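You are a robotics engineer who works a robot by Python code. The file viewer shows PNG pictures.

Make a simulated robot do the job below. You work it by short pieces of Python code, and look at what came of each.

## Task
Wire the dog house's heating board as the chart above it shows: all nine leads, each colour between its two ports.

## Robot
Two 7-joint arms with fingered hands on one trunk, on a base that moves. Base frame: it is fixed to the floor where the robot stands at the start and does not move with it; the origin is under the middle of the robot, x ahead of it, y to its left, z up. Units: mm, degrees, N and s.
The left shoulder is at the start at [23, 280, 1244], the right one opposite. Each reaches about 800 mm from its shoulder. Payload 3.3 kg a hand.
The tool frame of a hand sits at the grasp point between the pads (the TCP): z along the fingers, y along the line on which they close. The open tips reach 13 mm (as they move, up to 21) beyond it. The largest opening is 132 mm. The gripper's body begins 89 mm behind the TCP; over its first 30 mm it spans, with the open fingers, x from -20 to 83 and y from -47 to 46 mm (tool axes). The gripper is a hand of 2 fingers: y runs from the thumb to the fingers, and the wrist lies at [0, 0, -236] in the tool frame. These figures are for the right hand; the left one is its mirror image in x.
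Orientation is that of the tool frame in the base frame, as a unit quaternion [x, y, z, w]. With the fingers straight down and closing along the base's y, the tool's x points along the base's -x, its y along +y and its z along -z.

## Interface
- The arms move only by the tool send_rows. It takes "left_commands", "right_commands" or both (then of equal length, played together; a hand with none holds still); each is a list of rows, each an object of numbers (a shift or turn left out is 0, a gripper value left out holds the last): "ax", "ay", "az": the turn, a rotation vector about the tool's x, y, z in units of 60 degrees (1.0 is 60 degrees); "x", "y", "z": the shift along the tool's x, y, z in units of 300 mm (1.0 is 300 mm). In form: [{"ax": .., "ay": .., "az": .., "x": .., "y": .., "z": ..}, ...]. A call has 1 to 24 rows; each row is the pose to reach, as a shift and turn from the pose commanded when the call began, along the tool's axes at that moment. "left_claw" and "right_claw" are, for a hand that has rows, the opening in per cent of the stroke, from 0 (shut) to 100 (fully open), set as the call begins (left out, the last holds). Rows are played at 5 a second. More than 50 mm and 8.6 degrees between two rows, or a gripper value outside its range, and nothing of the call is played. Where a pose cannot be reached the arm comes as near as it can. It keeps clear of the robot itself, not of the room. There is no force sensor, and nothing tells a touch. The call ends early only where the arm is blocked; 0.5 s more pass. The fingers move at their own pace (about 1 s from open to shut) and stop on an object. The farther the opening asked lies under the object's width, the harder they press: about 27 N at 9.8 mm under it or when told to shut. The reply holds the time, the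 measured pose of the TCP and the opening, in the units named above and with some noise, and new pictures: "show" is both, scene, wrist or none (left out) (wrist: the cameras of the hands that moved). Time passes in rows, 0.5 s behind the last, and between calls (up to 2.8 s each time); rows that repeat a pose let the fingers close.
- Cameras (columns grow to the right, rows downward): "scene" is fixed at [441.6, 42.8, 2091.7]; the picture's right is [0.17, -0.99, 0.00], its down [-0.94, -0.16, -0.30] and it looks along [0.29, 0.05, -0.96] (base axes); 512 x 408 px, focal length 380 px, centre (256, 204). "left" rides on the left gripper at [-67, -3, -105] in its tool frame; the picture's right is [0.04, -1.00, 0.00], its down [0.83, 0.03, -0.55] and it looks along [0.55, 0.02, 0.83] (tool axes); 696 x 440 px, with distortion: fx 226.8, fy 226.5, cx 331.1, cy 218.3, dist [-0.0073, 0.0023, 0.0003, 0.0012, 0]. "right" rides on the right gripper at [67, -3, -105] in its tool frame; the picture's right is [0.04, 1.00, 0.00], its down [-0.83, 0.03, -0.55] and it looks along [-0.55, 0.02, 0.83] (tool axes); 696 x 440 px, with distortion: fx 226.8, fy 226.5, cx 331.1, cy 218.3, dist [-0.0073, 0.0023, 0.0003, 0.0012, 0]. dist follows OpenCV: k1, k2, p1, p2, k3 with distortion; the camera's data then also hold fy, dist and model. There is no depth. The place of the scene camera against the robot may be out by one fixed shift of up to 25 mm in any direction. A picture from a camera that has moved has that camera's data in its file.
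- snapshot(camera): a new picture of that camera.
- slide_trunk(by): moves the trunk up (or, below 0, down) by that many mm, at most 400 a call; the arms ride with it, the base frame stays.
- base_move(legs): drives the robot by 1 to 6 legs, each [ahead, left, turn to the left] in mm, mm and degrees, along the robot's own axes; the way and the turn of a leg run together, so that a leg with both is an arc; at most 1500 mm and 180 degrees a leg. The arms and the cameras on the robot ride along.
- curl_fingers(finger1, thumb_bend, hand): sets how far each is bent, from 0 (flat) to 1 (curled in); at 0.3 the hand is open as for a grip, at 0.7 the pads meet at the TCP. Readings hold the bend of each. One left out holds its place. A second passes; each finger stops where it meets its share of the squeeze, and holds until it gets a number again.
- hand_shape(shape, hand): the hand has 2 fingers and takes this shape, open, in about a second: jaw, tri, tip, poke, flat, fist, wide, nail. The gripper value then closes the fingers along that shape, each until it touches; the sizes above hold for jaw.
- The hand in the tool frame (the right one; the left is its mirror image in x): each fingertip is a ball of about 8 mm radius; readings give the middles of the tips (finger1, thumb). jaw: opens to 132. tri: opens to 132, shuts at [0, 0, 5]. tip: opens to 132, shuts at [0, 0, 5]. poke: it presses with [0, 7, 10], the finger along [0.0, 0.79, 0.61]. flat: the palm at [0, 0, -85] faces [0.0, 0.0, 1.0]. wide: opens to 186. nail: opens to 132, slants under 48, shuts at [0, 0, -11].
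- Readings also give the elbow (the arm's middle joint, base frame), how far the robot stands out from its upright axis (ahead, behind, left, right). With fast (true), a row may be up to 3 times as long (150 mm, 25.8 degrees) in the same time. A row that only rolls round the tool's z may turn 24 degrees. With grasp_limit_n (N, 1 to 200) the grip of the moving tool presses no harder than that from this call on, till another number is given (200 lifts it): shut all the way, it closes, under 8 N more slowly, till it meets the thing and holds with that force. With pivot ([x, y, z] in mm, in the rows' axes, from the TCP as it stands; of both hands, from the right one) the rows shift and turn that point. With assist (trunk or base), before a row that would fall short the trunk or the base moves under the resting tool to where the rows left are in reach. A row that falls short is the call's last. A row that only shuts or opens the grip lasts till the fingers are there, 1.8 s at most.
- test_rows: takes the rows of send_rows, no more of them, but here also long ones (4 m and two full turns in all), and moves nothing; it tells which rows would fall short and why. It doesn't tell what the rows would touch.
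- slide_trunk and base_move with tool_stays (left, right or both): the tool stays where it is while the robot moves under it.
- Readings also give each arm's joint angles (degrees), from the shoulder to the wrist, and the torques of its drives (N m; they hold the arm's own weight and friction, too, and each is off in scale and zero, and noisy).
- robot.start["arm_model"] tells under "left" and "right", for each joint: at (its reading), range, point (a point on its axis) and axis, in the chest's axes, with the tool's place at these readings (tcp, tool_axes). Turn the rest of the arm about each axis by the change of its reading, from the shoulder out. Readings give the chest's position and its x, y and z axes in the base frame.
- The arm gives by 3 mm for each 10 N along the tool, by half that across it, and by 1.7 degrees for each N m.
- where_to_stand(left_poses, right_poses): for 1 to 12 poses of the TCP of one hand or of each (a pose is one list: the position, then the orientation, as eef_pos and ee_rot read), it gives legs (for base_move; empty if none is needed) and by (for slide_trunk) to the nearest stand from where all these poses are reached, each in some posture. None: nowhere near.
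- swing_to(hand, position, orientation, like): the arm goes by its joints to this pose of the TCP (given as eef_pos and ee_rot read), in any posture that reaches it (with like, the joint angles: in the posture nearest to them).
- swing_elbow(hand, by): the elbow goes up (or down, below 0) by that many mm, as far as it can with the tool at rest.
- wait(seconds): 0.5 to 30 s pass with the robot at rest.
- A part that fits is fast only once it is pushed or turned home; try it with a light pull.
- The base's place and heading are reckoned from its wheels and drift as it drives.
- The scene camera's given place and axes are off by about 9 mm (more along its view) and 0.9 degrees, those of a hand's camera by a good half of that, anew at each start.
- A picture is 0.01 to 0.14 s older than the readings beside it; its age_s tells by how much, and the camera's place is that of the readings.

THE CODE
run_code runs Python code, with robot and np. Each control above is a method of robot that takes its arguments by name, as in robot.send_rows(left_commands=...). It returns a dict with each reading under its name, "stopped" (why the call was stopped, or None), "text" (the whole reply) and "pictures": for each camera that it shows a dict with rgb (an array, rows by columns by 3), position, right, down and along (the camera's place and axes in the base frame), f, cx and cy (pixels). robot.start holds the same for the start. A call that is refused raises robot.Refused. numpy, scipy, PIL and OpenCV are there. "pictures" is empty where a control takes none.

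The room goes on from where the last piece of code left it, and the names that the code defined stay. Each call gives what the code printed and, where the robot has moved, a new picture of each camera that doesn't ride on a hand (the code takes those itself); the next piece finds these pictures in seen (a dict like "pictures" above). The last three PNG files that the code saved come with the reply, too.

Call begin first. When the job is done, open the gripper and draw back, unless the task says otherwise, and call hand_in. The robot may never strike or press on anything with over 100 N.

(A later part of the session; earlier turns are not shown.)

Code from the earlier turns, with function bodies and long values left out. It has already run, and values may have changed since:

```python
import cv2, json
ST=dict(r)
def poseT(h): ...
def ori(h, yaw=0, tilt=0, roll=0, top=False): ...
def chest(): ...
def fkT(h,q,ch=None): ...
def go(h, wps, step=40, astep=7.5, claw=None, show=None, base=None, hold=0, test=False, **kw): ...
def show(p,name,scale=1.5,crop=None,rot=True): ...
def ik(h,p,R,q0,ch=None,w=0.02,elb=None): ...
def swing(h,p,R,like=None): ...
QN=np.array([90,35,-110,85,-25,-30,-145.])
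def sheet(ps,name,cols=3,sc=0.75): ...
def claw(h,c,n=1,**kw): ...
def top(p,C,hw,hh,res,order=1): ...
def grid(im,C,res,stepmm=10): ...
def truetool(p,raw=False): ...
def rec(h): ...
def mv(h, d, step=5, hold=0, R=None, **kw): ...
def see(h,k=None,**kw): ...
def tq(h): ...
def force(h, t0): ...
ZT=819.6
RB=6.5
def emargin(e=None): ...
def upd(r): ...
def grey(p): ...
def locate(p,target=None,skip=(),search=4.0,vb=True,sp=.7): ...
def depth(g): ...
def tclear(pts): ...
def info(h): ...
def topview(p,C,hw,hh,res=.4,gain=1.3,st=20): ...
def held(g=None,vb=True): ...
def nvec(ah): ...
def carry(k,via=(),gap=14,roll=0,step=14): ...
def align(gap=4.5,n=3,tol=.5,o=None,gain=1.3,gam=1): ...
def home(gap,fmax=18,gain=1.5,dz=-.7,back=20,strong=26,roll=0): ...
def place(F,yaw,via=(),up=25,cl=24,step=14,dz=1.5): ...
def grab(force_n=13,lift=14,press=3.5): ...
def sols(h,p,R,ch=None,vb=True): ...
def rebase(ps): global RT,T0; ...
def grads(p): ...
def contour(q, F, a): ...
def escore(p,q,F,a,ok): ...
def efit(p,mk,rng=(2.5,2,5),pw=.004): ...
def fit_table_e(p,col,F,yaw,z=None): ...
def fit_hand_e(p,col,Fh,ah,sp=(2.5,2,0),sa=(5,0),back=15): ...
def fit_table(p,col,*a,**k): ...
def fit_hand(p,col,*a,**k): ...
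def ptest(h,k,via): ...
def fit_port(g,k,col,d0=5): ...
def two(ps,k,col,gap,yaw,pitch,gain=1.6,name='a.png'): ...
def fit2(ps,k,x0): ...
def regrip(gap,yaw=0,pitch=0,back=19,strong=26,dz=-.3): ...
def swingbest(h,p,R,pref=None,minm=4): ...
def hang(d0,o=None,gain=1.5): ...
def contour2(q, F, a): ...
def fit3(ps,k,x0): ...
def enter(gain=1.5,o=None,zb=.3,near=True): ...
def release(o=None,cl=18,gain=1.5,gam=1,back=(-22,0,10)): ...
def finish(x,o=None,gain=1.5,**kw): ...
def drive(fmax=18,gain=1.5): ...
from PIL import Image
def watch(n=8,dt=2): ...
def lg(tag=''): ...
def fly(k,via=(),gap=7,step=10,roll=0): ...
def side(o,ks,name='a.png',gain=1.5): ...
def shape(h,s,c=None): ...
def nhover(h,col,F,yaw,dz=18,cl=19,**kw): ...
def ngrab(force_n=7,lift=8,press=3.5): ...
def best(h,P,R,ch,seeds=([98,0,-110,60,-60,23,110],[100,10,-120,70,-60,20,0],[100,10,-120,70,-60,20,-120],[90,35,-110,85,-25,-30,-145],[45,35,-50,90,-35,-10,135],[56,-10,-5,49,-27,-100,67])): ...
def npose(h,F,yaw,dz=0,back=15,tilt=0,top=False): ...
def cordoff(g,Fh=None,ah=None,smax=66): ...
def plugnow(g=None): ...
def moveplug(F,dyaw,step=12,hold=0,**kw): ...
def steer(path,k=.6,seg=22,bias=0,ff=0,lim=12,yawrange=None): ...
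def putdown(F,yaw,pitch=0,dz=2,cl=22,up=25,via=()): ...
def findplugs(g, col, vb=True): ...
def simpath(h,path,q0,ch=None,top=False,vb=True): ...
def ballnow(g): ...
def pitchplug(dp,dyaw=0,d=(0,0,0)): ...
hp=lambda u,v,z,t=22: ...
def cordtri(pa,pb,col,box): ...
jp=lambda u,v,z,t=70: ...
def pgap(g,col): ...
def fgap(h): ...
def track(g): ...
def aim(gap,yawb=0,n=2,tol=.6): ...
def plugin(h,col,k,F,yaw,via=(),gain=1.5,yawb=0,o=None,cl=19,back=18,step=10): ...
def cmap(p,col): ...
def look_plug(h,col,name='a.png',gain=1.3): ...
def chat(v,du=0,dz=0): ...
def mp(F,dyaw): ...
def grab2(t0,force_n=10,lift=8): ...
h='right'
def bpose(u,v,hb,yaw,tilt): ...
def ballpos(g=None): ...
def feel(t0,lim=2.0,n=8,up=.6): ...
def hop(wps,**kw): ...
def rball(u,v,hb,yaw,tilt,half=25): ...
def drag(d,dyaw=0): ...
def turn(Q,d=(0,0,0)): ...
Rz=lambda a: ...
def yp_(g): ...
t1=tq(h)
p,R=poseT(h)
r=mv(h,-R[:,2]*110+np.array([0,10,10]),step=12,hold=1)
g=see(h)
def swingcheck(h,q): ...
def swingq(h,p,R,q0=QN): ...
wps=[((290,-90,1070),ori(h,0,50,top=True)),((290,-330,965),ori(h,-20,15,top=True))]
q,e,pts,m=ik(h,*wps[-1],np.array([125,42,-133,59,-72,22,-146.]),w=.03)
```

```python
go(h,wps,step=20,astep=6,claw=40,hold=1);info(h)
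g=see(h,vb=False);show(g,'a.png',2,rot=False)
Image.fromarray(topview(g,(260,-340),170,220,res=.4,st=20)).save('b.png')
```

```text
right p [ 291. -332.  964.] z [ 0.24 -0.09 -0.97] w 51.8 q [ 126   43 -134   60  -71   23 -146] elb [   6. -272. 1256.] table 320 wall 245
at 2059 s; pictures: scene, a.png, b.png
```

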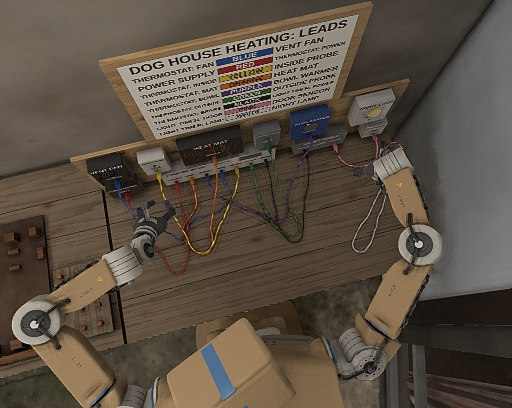

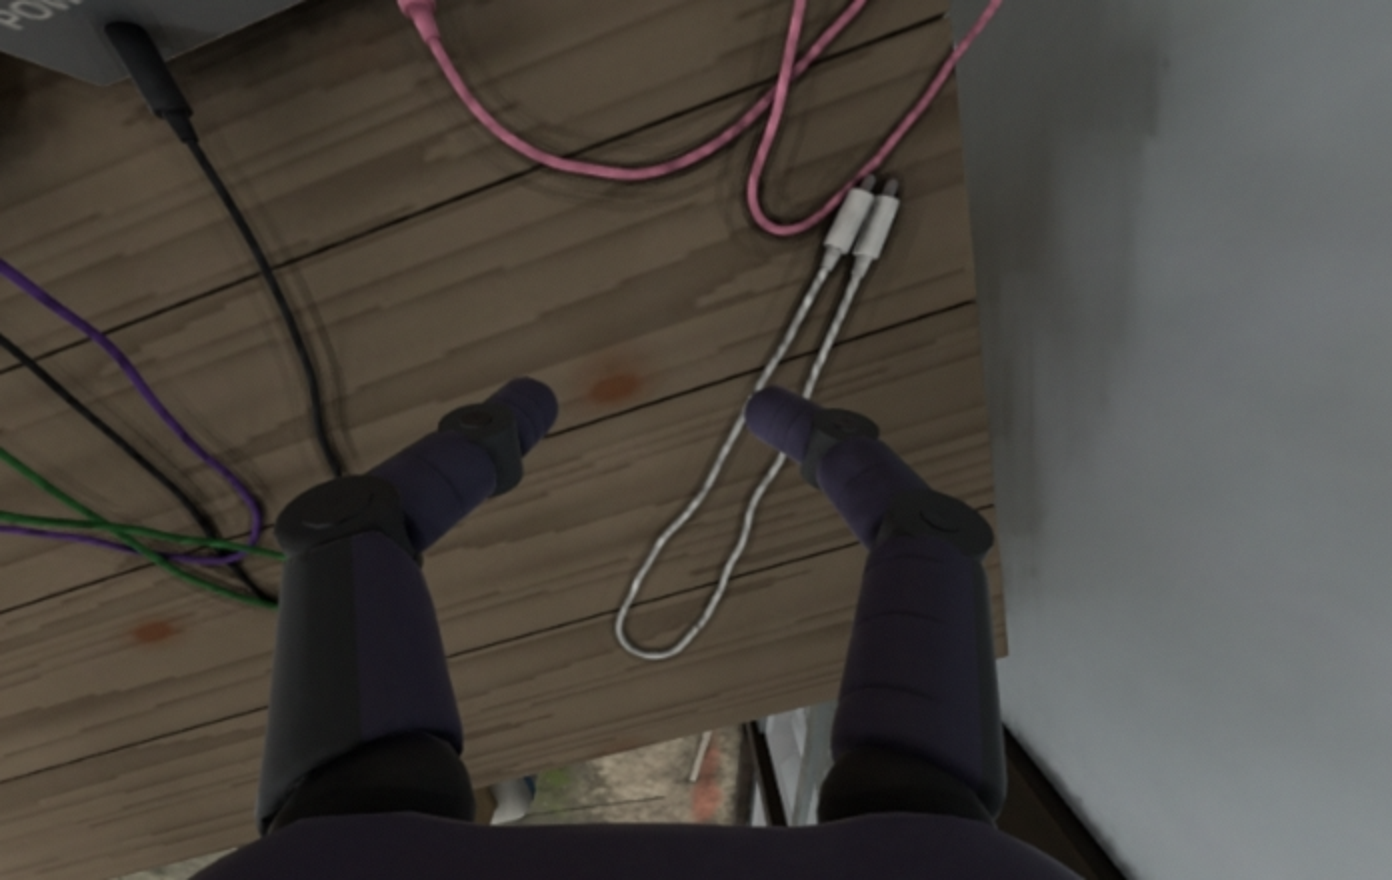

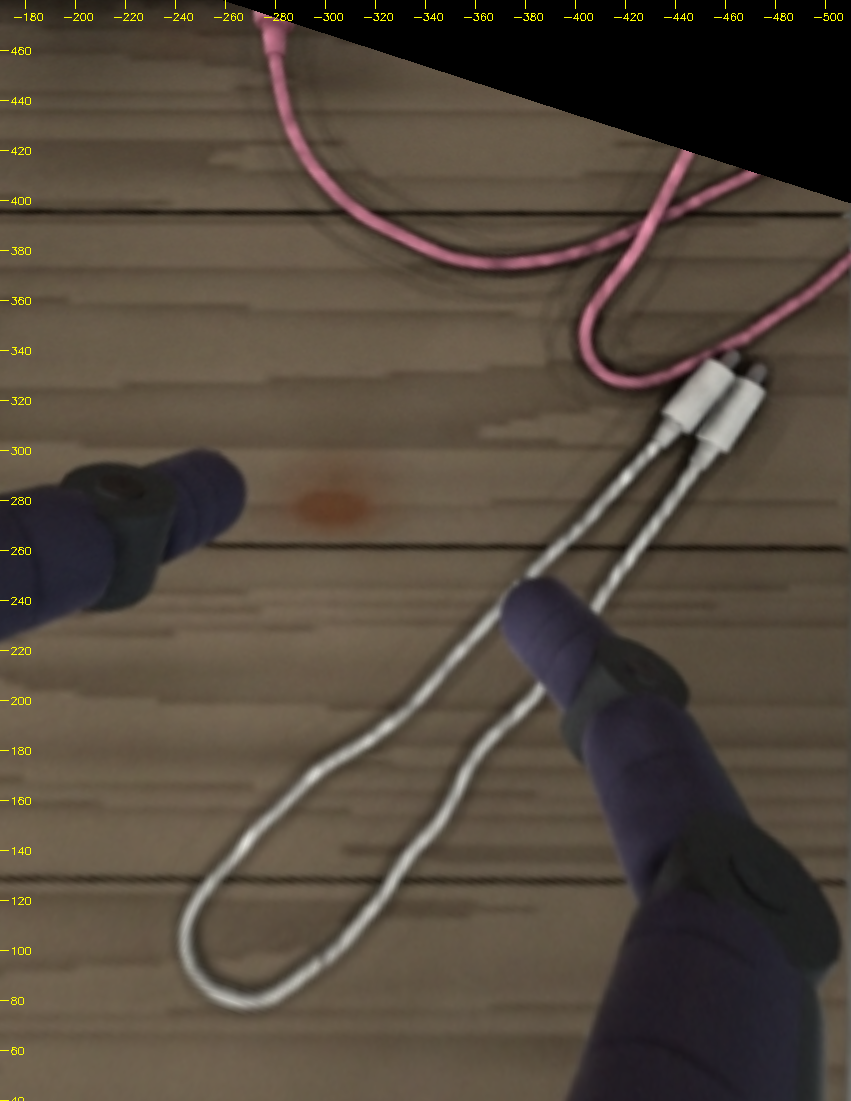

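```python
def pinpose(u,v,hb,yaw,tilt,roll=8,half=20.5):
    R=ori('right',yaw,tilt,roll,top=True);s=1 if R[1,1]<0 else -1
    return np.array([u,v,ZT+hb])-R@np.array([0,s*half,4.8]),R
for tl,yw in [(40,-30),(50,-30),(58,-30)]:
    print(tl,go(h,[pinpose(252,-419,40,yw,tl),pinpose(252,-419,12,yw,tl),pinpose(175,-362,12,yw,tl)],test=True)['text'].split('\n')[0])
    q=np.array(ST['right_joint angles'])
    for pp in (pinpose(252,-419,12,yw,tl),pinpose(175,-362,12,yw,tl)):
        q,e,pts,m=ik(h,*pp,q,w=.05);print('  ',q.round(0),round(e,1),round(m),pts[3].round(0),round(emargin(pts[3])),round(tclear(pts)))
```

```text
40 every row is in reach
   [ 105.   78. -123.   93.  -34.  -20. -140.] 0.1 24 [-111. -369. 1146.] 102 149
   [  98.   91. -114.  119.  -40.  -36. -135.] 0.0 25 [-174. -379. 1134.] 68 149
50 every row is in reach
   [  99.   81. -126.  100.  -17.  -32. -145.] 0.1 21 [-128. -373. 1135.] 92 120
   [  87.   93. -117.  123.  -12.  -47. -150.] 0.1 21 [-187. -379. 1130.] 63 120
58 every row is in reach
   [  92.   81. -128.  103.    3.  -40. -153.] 0.2 19 [-130. -373. 1126.] 91 93
   [  74.   89. -122.  124.   25.  -52. -172.] 0.4 0 [-176. -378. 1121.] 68 94
at 2059 s; pictures: scene
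```

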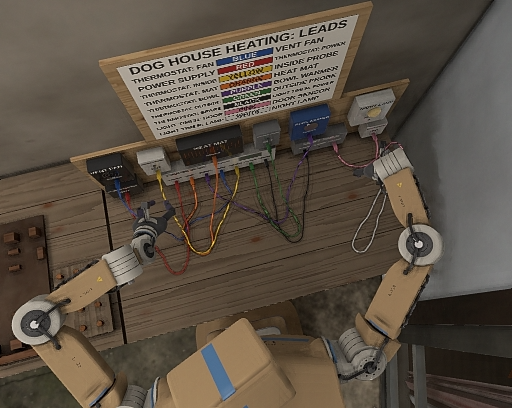

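```python
go(h,pinpose(262,-427,50,-32,45),step=15,claw=19,hold=2)
go(h,pinpose(262,-427,30,-32,45),step=10,hold=1);info(h)
g=see(h,vb=False);print(g['tips']-[0,0,ZT],g['n'])
Image.fromarray(grid(top(g,[280,-425,ZT+2.2],70,70,.2)*1.3,[280,-425],.2,10)).save('a.png')
```

```text
right p [ 269. -408.  855.] z [ 0.66 -0.28 -0.7 ] w 25.3 q [ 108   80 -126   96  -30  -26 -140] elb [-122. -367. 1145.] table 153 wall 100
[[ 262.51 -426.9    28.85]
 [ 283.72 -392.06   35.41]] 0
at 2062 s; pictures: scene, a.png
```

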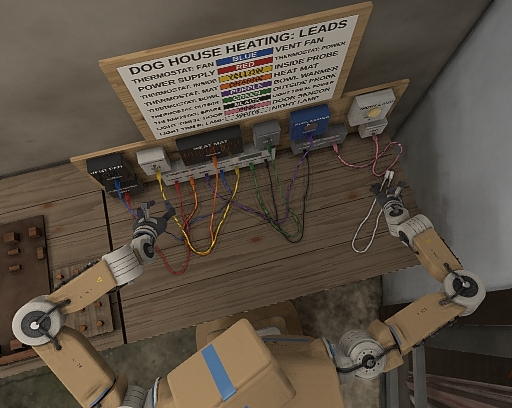

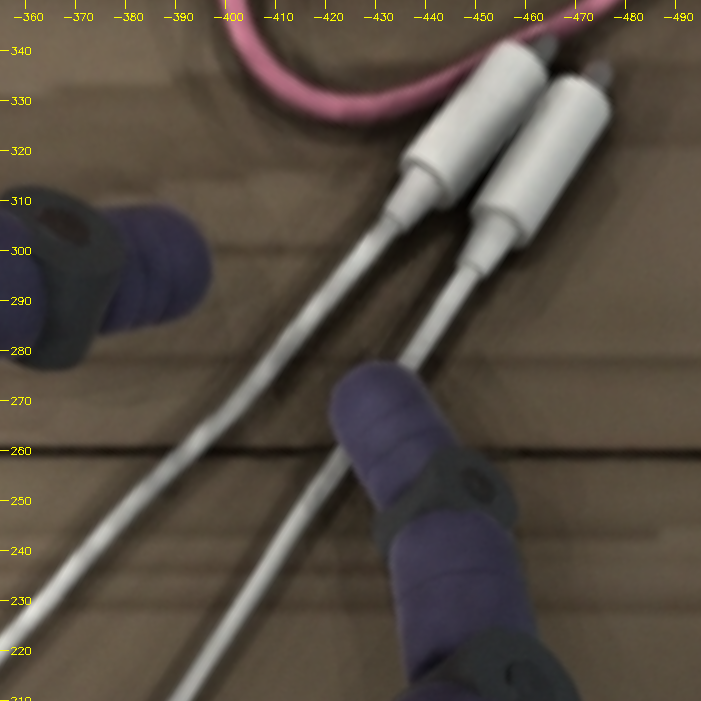

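```python
go(h,pinpose(262,-426.5,18,-32,45),base=truetool(g),step=6,hold=1);t0=tq(h)
for i in range(8):
    mv(h,[0,0,-1.2]);f=force(h,t0)
    if f[2]<-4:break
g=see(h,vb=False);print(i,f,g['tips']-[0,0,ZT]);ims=[g]
for i in range(3):
    r=mv(h,[-17,12.5,0],step=6,hold=1);g=see(h,vb=False);ims.append(g);print(force(h,t0),g['tips'][0]-[0,0,ZT],round(emargin()))
    if r.get('stopped'):break
sheet(ims,'a.png',2,1.25)
```

```text
5 [ 1.65 -0.38 -6.08] [[ 261.49 -427.24   11.5 ]
 [ 283.02 -392.52   17.58]]
[ 0.4   0.68 -7.02] [ 246.24 -413.94   11.8 ] 96
[ 0.96  0.49 -7.71] [ 229.6  -401.15   12.61] 89
[-1.64  1.84 -5.41] [ 212.06 -390.15   11.62] 79
at 2069 s; pictures: scene, a.png
```

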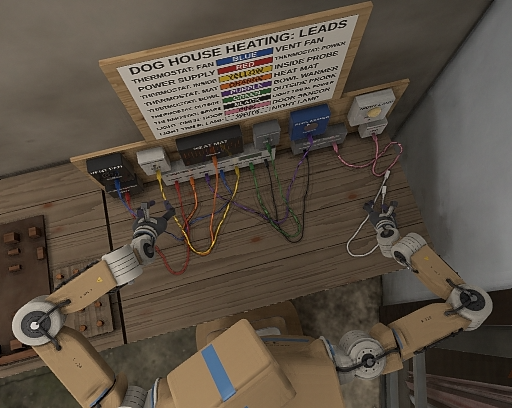

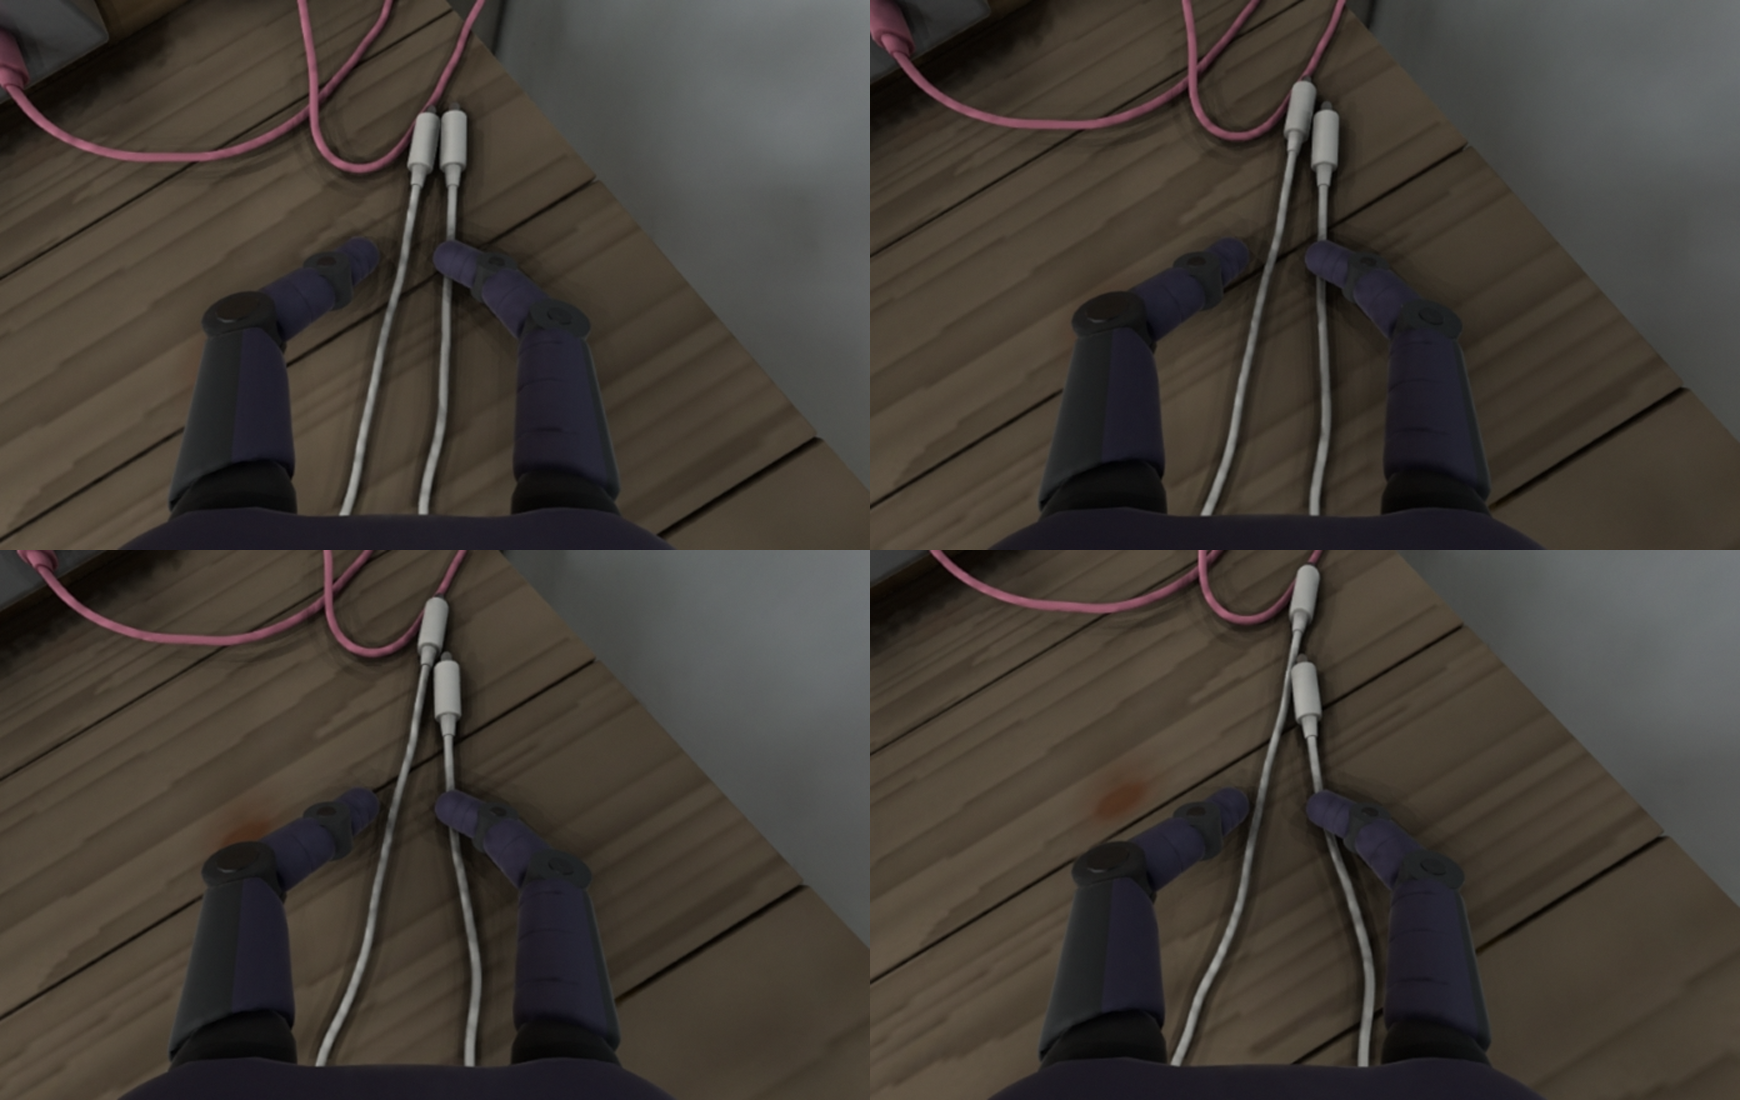

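```python
claw(h,14,3);mv(h,[-2.2,-3.5,0],step=4,hold=1)
g=see(h,vb=False);print(g['tips']-[0,0,ZT])
Image.fromarray(grid(top(g,[230,-390,ZT+2.2],60,60,.2)*1.3,[230,-390],.2,10)).save('a.png')
```

```text
[[ 210.59 -391.26   11.85]
 [ 228.38 -360.8    16.05]]
at 2071 s; pictures: scene, a.png
```

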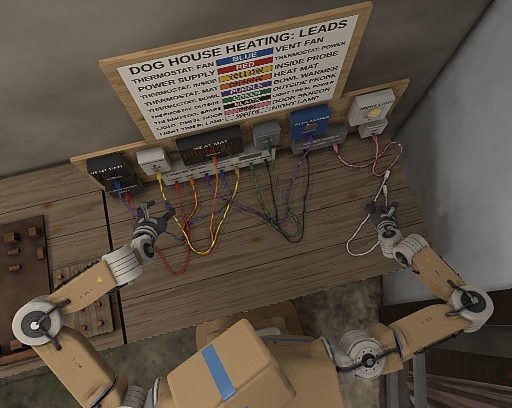

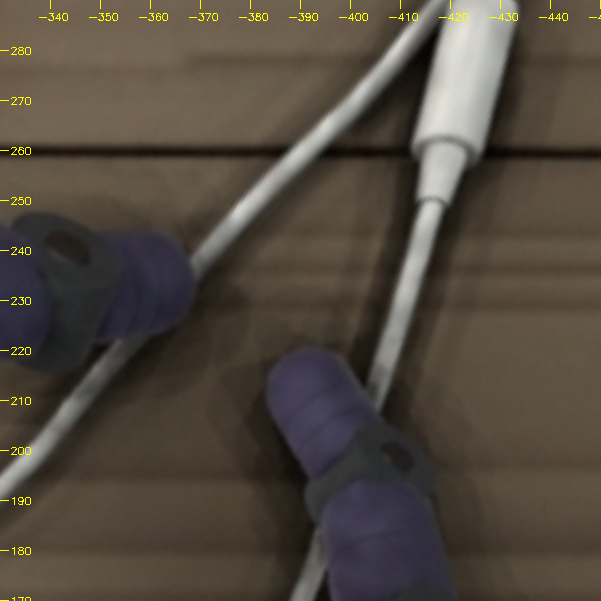

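```python
mv(h,[0,0,12],step=6);claw(h,24,4)
go(h,bpose(215.5,-381.5,24,-32,45),step=6,astep=4,hold=2)
g=see(h,vb=False);print(g['tips']-[0,0,ZT])
im=grid(top(g,[230,-390,ZT+2.2],60,60,.2)*1.3,[230,-390],.2,10)
for t in g['tips']:cv2.circle(im,(int((-330-t[1])/.2),int((290-t[0])/.2)),6,(0,255,0),2)
Image.fromarray(im).save('a.png')
```

```text
[[ 202.71 -404.34   23.82]
 [ 228.77 -363.55   23.18]]
at 2074 s; pictures: scene, a.png
```

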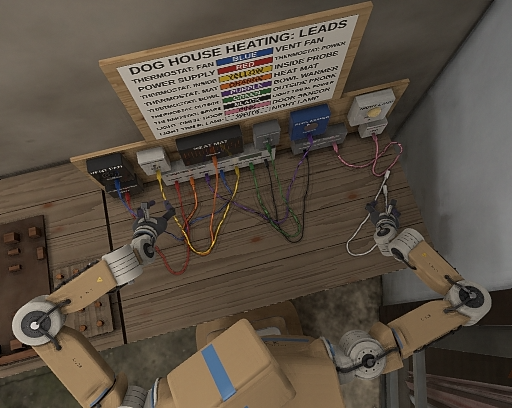

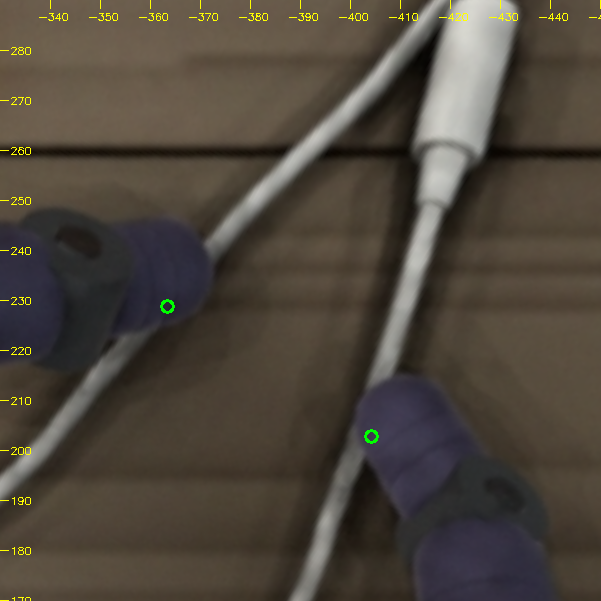

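```python
mv(h,[0,1.8,-6.5],step=4,hold=1);t0=tq(h)
for i in range(8):
    mv(h,[0,0,-1.2]);f=force(h,t0)
    if f[2]<-5:break
g=see(h,vb=False);print(i,f,g['tips']-[0,0,ZT]);ims=[g]
for d in ([-14,16,0],[-10,20,0],[-4,22,0]):
    r=mv(h,d,step=6,hold=1);g=see(h,vb=False);ims.append(g);print(force(h,t0),g['tips'][0]-[0,0,ZT],round(emargin()))
    if r.get('stopped'):break
sheet(ims,'a.png',2,1.25)
```

```text
5 [ 3.21  0.33 -8.  ] [[ 200.87 -400.91   12.63]
 [ 227.12 -360.25   11.76]]
[-3.51  2.87 -3.61] [ 188.56 -386.77   11.64] 82
[-2.59  3.8  -5.7 ] [ 180.06 -369.16   10.93] 88
[-2.42  1.38 -0.92] [ 174.64 -341.85   12.38] 100
at 2082 s; pictures: scene, a.png
```

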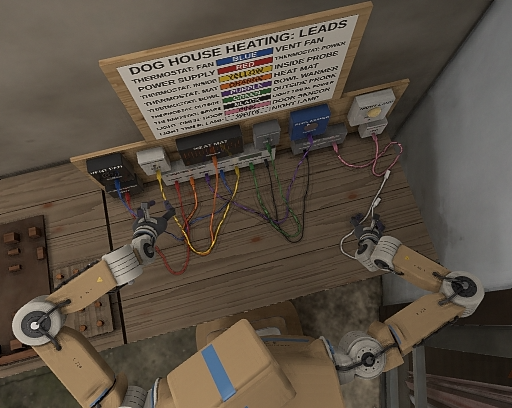

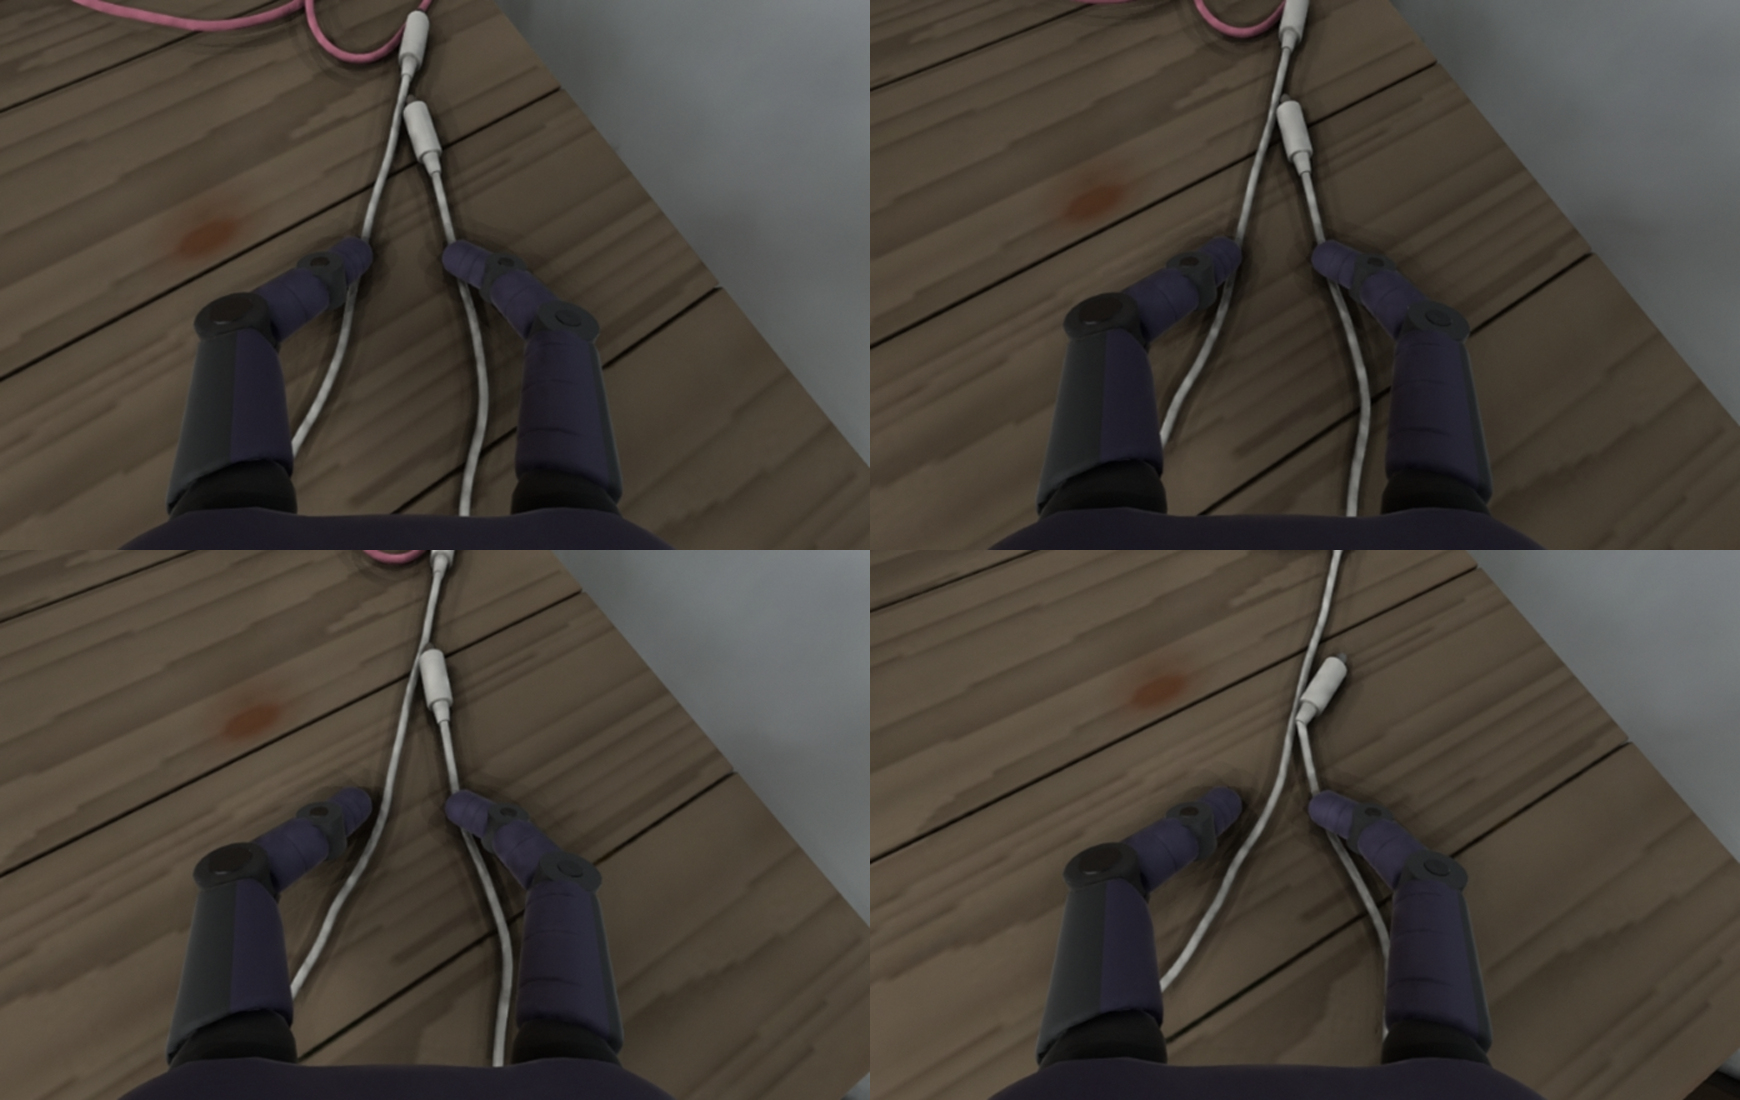

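```python
mv(h,[0,0,25],step=8)
go(h,pinpose(270,-415,75,-32,40),step=15,claw=19,hold=2);info(h)
g=see(h,vb=False);Image.fromarray(grid(top(g,[230,-370,ZT+2.2],140,150,.3)*1.3,[230,-370],.3,20)).save('a.png')
```

```text
right p [ 279. -399.  902.] z [ 0.6  -0.25 -0.76] w 26.6 q [ 109   76 -112   93  -51  -20 -136] elb [-103. -366. 1160.] table 215 wall 108
at 2085 s; pictures: scene, a.png
```

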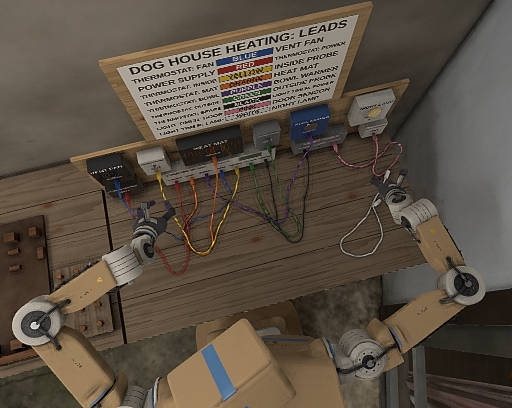

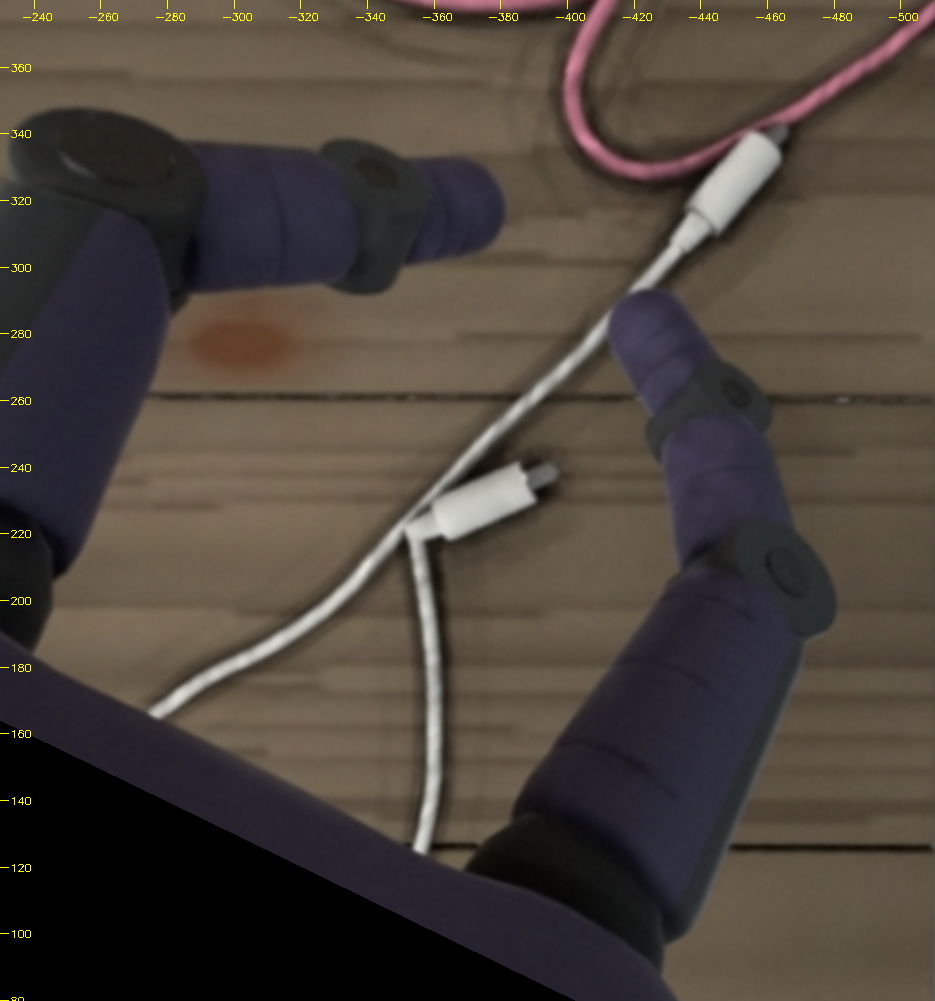

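```python
go(h,pinpose(286,-417,28,-32,50),base=truetool(g),step=10,hold=1)
g=see(h,vb=False);im=grid(top(g,[290,-420,ZT+3.5],40,40,.15)*1.3,[290,-420],.15,10);t=g['tips'][0];print(t)
cv2.circle(im,(int((-380-t[1])/.15),int((330-t[0])/.15)),6,(0,255,0),2);Image.fromarray(im).save('a.png')
```

```text
[ 285.59 -416.53  846.06]
at 2087 s; pictures: scene, a.png
```

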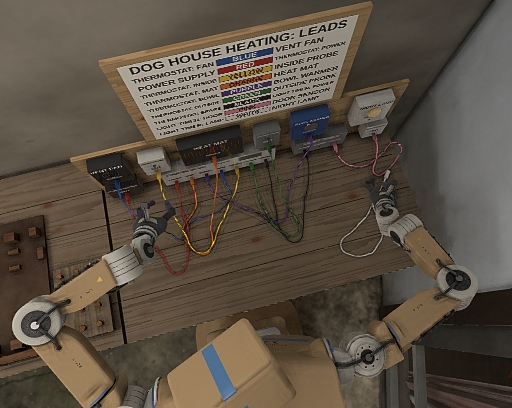

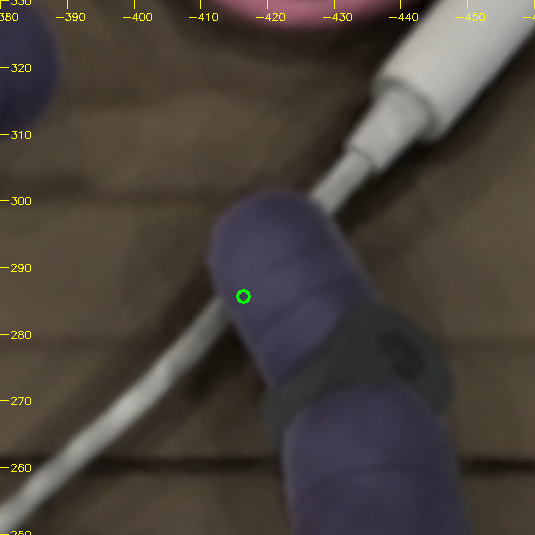

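```python
mv(h,[0,0,-9],step=5,hold=1);t0=tq(h)
for i in range(8):
    mv(h,[0,0,-1.2]);f=force(h,t0)
    if f[2]<-4:break
g=see(h,vb=False);print(i,f,g['tips']-[0,0,ZT]);ims=[g]
for d in ([-15,16,0],[-8,20,0],[0,24,0]):
    r=mv(h,d,step=6,hold=1);g=see(h,vb=False);ims.append(g);print(force(h,t0),g['tips'][0]-[0,0,ZT],round(emargin()))
    if r.get('stopped'):break
mv(h,[0,0,22],step=6);upd(robot.wait(seconds=3));ims.append(see(h,vb=False));upd(robot.wait(seconds=4));g=see(h,vb=False);ims.append(g)
sheet(ims,'a.png',3,.9)
```

```text
6 [ 0.89  0.95 -5.38] [[ 285.8  -416.53   11.56]
 [ 306.62 -381.33   18.14]]
[-3.22  3.36 -6.55] [ 271.98 -399.79   10.49] 106
[-3.87  4.91 -4.75] [ 263.27 -383.82   11.81] 103
[-5.62  5.44 -2.69] [ 261.55 -359.14   12.96] 114
at 2103 s; pictures: scene, a.png
```

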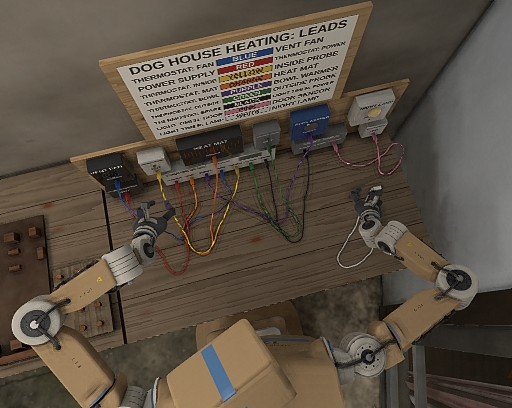

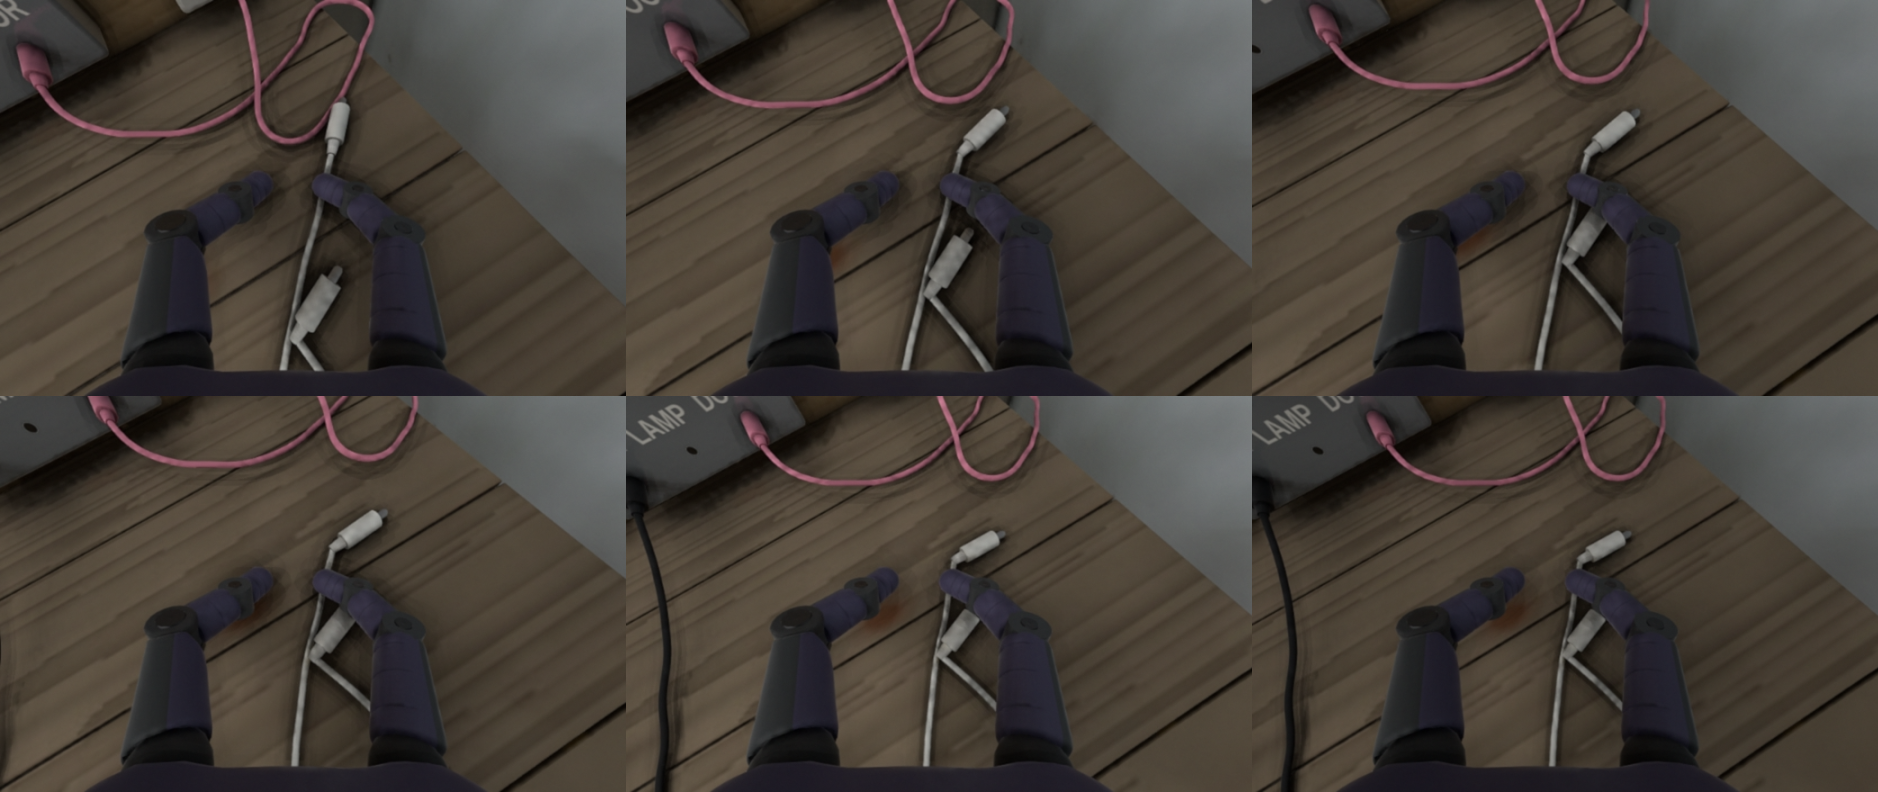

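```python
mv(h,[-15,20,50],step=15);shape(h,'nail',30)
print([s[0].round(0) for s in sols(h,*npose(h,(282,-412),-92,0,tilt=18),vb=False)])
swingq(h,*npose(h,(275,-420),-92,75,tilt=18),[110,50,-125,65,-65,0,100])
g=see(h,vb=False);Image.fromarray(grid(top(g,[255,-375,ZT+RB],80,80,.2)*1.3,[255,-375],.2,10)).save('a.png');show(g,'b.png',1.6,rot=False)
```

```text
[array([ 68.,  32.,  -8.,  26., -44., -85.,  19.])]
plan [ 102.   26. -147.   22.  -73.   33.   90.] 8.1 [  76. -207. 1167.] 0 path maxu,minz,wall,table [314. 784. 105. 146. 314.]
Traceback (most recent call last):
  File "code311", line 3, in <module>
    swingq(h,*npose(h,(275,-420),-92,75,tilt=18),[110,50,-125,65,-65,0,100])
    ~~~~~~^^^^^^^^^^^^^^^^^^^^^^^^^^^^^^^^^^^^^^^^^^^^^^^^^^^^^^^^^^^^^^^^^^
  File "code300", line 10, in swingq
    assert e<3
           ^^^
AssertionError
at 2108 s; pictures: scene
```

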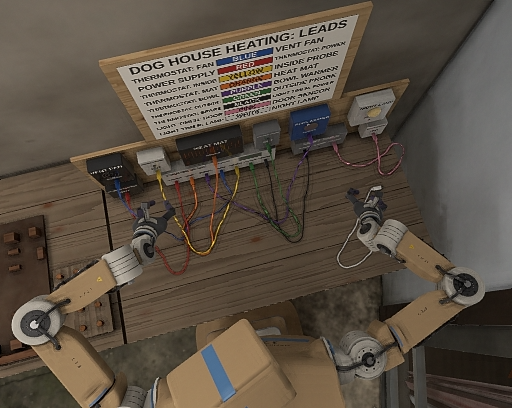

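```python
mv('left',[-60,30,20],step=20);info('left')
go(h,((285,-230,985),ori(h,-15,40,top=True)),step=20,astep=6);info(h)
assert emargin()>140
r=upd(robot.base_move(legs=[[0,-80,0]]));print(r['stopped'],chest()[0])
ps=[rec('left'),rec('right')]
for p_ in ps:locate(p_,search=9,sp=5)
if max(p_['n'] for p_ in ps)>8:rebase(ps)
info(h);print(chest()[0])
simpath(h,[(282,-412,0,-92),(300,-380,15,-50),(320,-320,15,-15),(330,-290,5,-5)],[110,45,-125,65,-65,10,-76],top=True)
```

```text
left p [ 295.  366. 1043.] z [ 0.74 -0.2  -0.64] w 24.3 q [ 125   37 -103  125  -67  -24 -106] elb [  41.  624. 1273.] table 319 
right p [ 287. -232.  988.] z [ 0.62 -0.17 -0.77] w 39.9 q [ 120   60 -106  112  -75  -20 -117] elb [ -39. -325. 1218.] table 302 wall 174
None [-200.75  115.36 1146.3 ]
left loc [ 0.83  0.38 -0.01] [-0.01  0.   -0.01] n 8 rms 0.03 []
right loc [ 0.83  1.72 -0.15] [-0.   -0.01 -0.05] n 13 rms 0.05 []
left loc [ 0.83  0.38 -0.01] [-0.01  0.   -0.01] n 8 rms 0.03 []
right loc [ 0.83  1.72 -0.15] [-0.   -0.01 -0.05] n 13 rms 0.05 []
rebase 0.04945451071155597 [0.57 1.49 0.  ]
right p [ 286. -314.  987.] z [ 0.62 -0.17 -0.77] w 39.9 q [ 120   60 -106  112  -75  -20 -117] elb [ -43. -408. 1220.] table 302 wall 89
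[-200.28  116.68 1146.3 ]
(282, -412, 0, -92) [  96.   25. -147.   25.  -61.   50.  -77.] err 4.3 margin 0 elb [  77. -283. 1137.] wall 262
(300, -380, 15, -50) [  98.   22. -147.   26.  -63.   50. -117.] err 2.2 margin 0 elb [  82. -269. 1148.] wall 277
(320, -320, 15, -15) [  99.   17. -147.   30.  -61.   49. -144.] err 0.6 margin 0 elb [  90. -245. 1156.] wall 304
(330, -290, 5, -5) [  97.   13. -147.   28.  -60.   50. -150.] err 1.2 margin 0 elb [  95. -226. 1146.] wall 325
at 2112 s; pictures: scene
```

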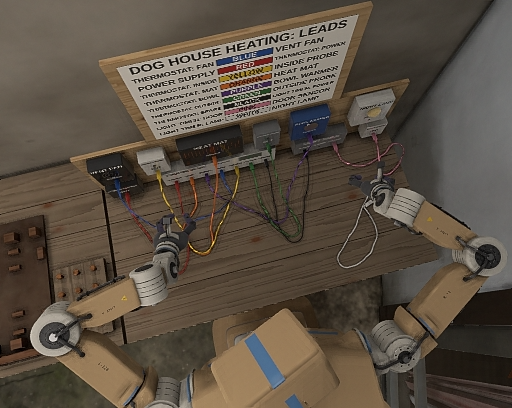

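```python
wps=[((290,-360,950),ori(h,-45,20,top=True)),npose(h,(282,-415),-92,70,tilt=15,top=True)]
print(go(h,wps,test=True)['text'].split('\n')[0])
for wp in wps:
    r=go(h,wp,step=15,astep=6,claw=26,hold=1);info(h);assert not r.get('stopped')
g=see(h,vb=False);Image.fromarray(grid(top(g,[255,-375,ZT+RB],80,80,.2)*1.3,[255,-375],.2,10)).save('a.png');show(g,'b.png',1.6,rot=False)
```

```text
every row is in reach
right p [ 291. -359.  951.] z [ 0.24 -0.24 -0.94] w 31.5 q [ 122   41 -123   75  -77    5 -105] elb [  17. -340. 1250.] table 306 wall 180
right p [ 284. -402.  888.] z [-0.01 -0.25 -0.97] w 32.0 q [ 102   20 -139   24  -80   30  -86] elb [  83. -253. 1179.] table 251 wall 294
at 2117 s; pictures: scene, a.png, b.png
```

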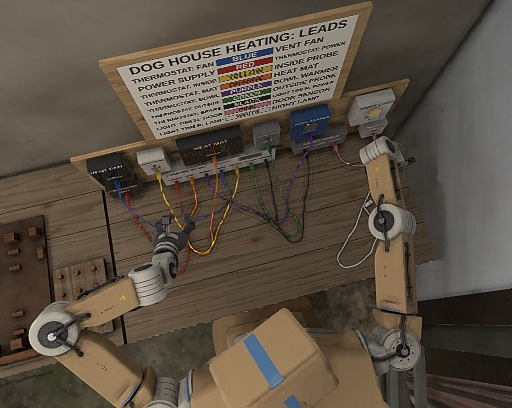

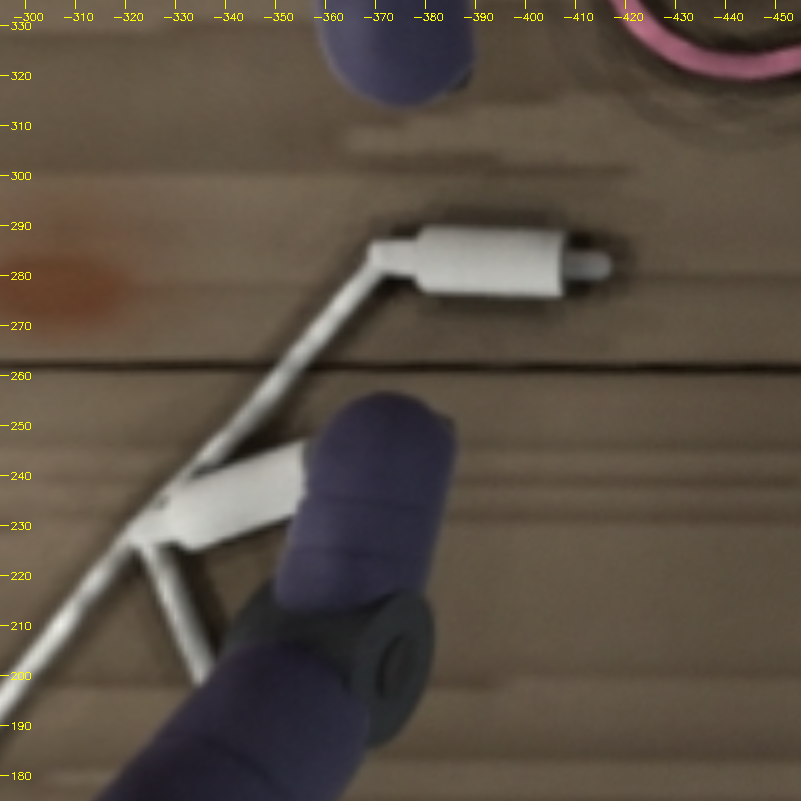

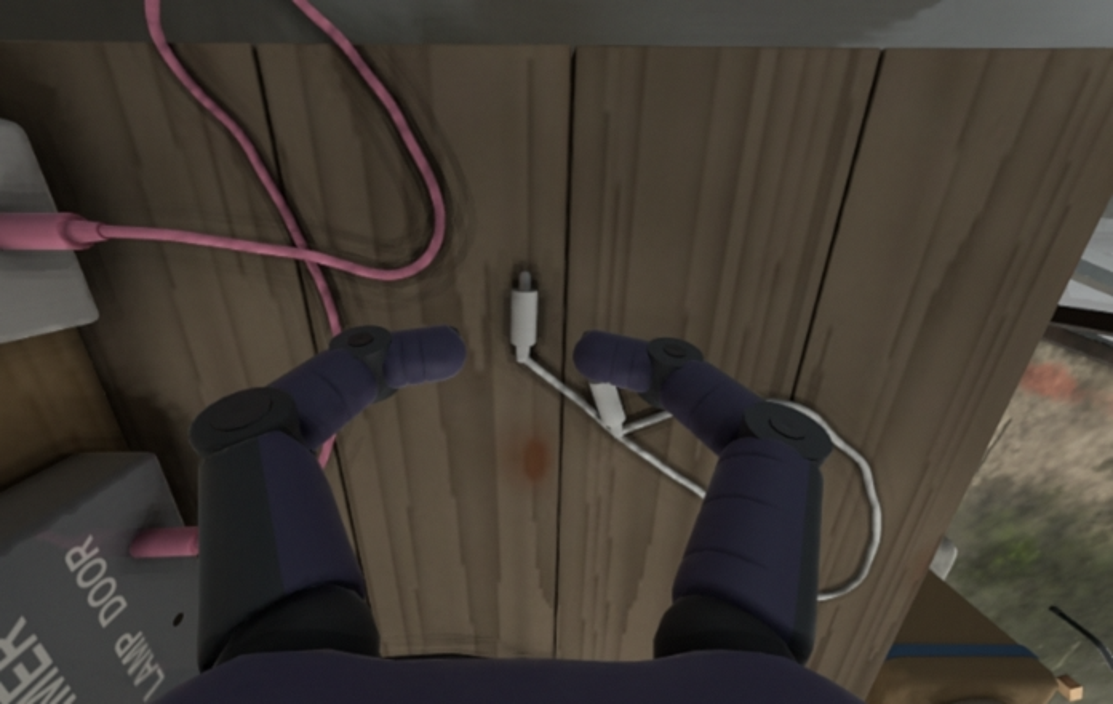

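```python
g=nhover(h,'white',(282,-407),-92,cl=17,top=True,tilt=22)
```

```text
right p [ 281. -397.  839.] z [-0.01 -0.37 -0.93] w 22.0 q [ 100   25 -129   41  -77   10  -72] elb [  81. -272. 1165.] table 190 wall 274
plug [ 268.78 -406.02  826.1 ] -104.7 res 0.64 n 0
Traceback (most recent call last):
  File "code314", line 1, in <module>
    g=nhover(h,'white',(282,-407),-92,cl=17,top=True,tilt=22)
  File "code117", line 12, in nhover
    return look_plug(h,col)
  File "code217", line 10, in look_plug
    if bad:raise RuntimeError('doubtful fit')
           ^^^^^^^^^^^^^^^^^^^^^^^^^^^^^^^^^^
RuntimeError: doubtful fit
at 2118 s; pictures: scene, a.png
```

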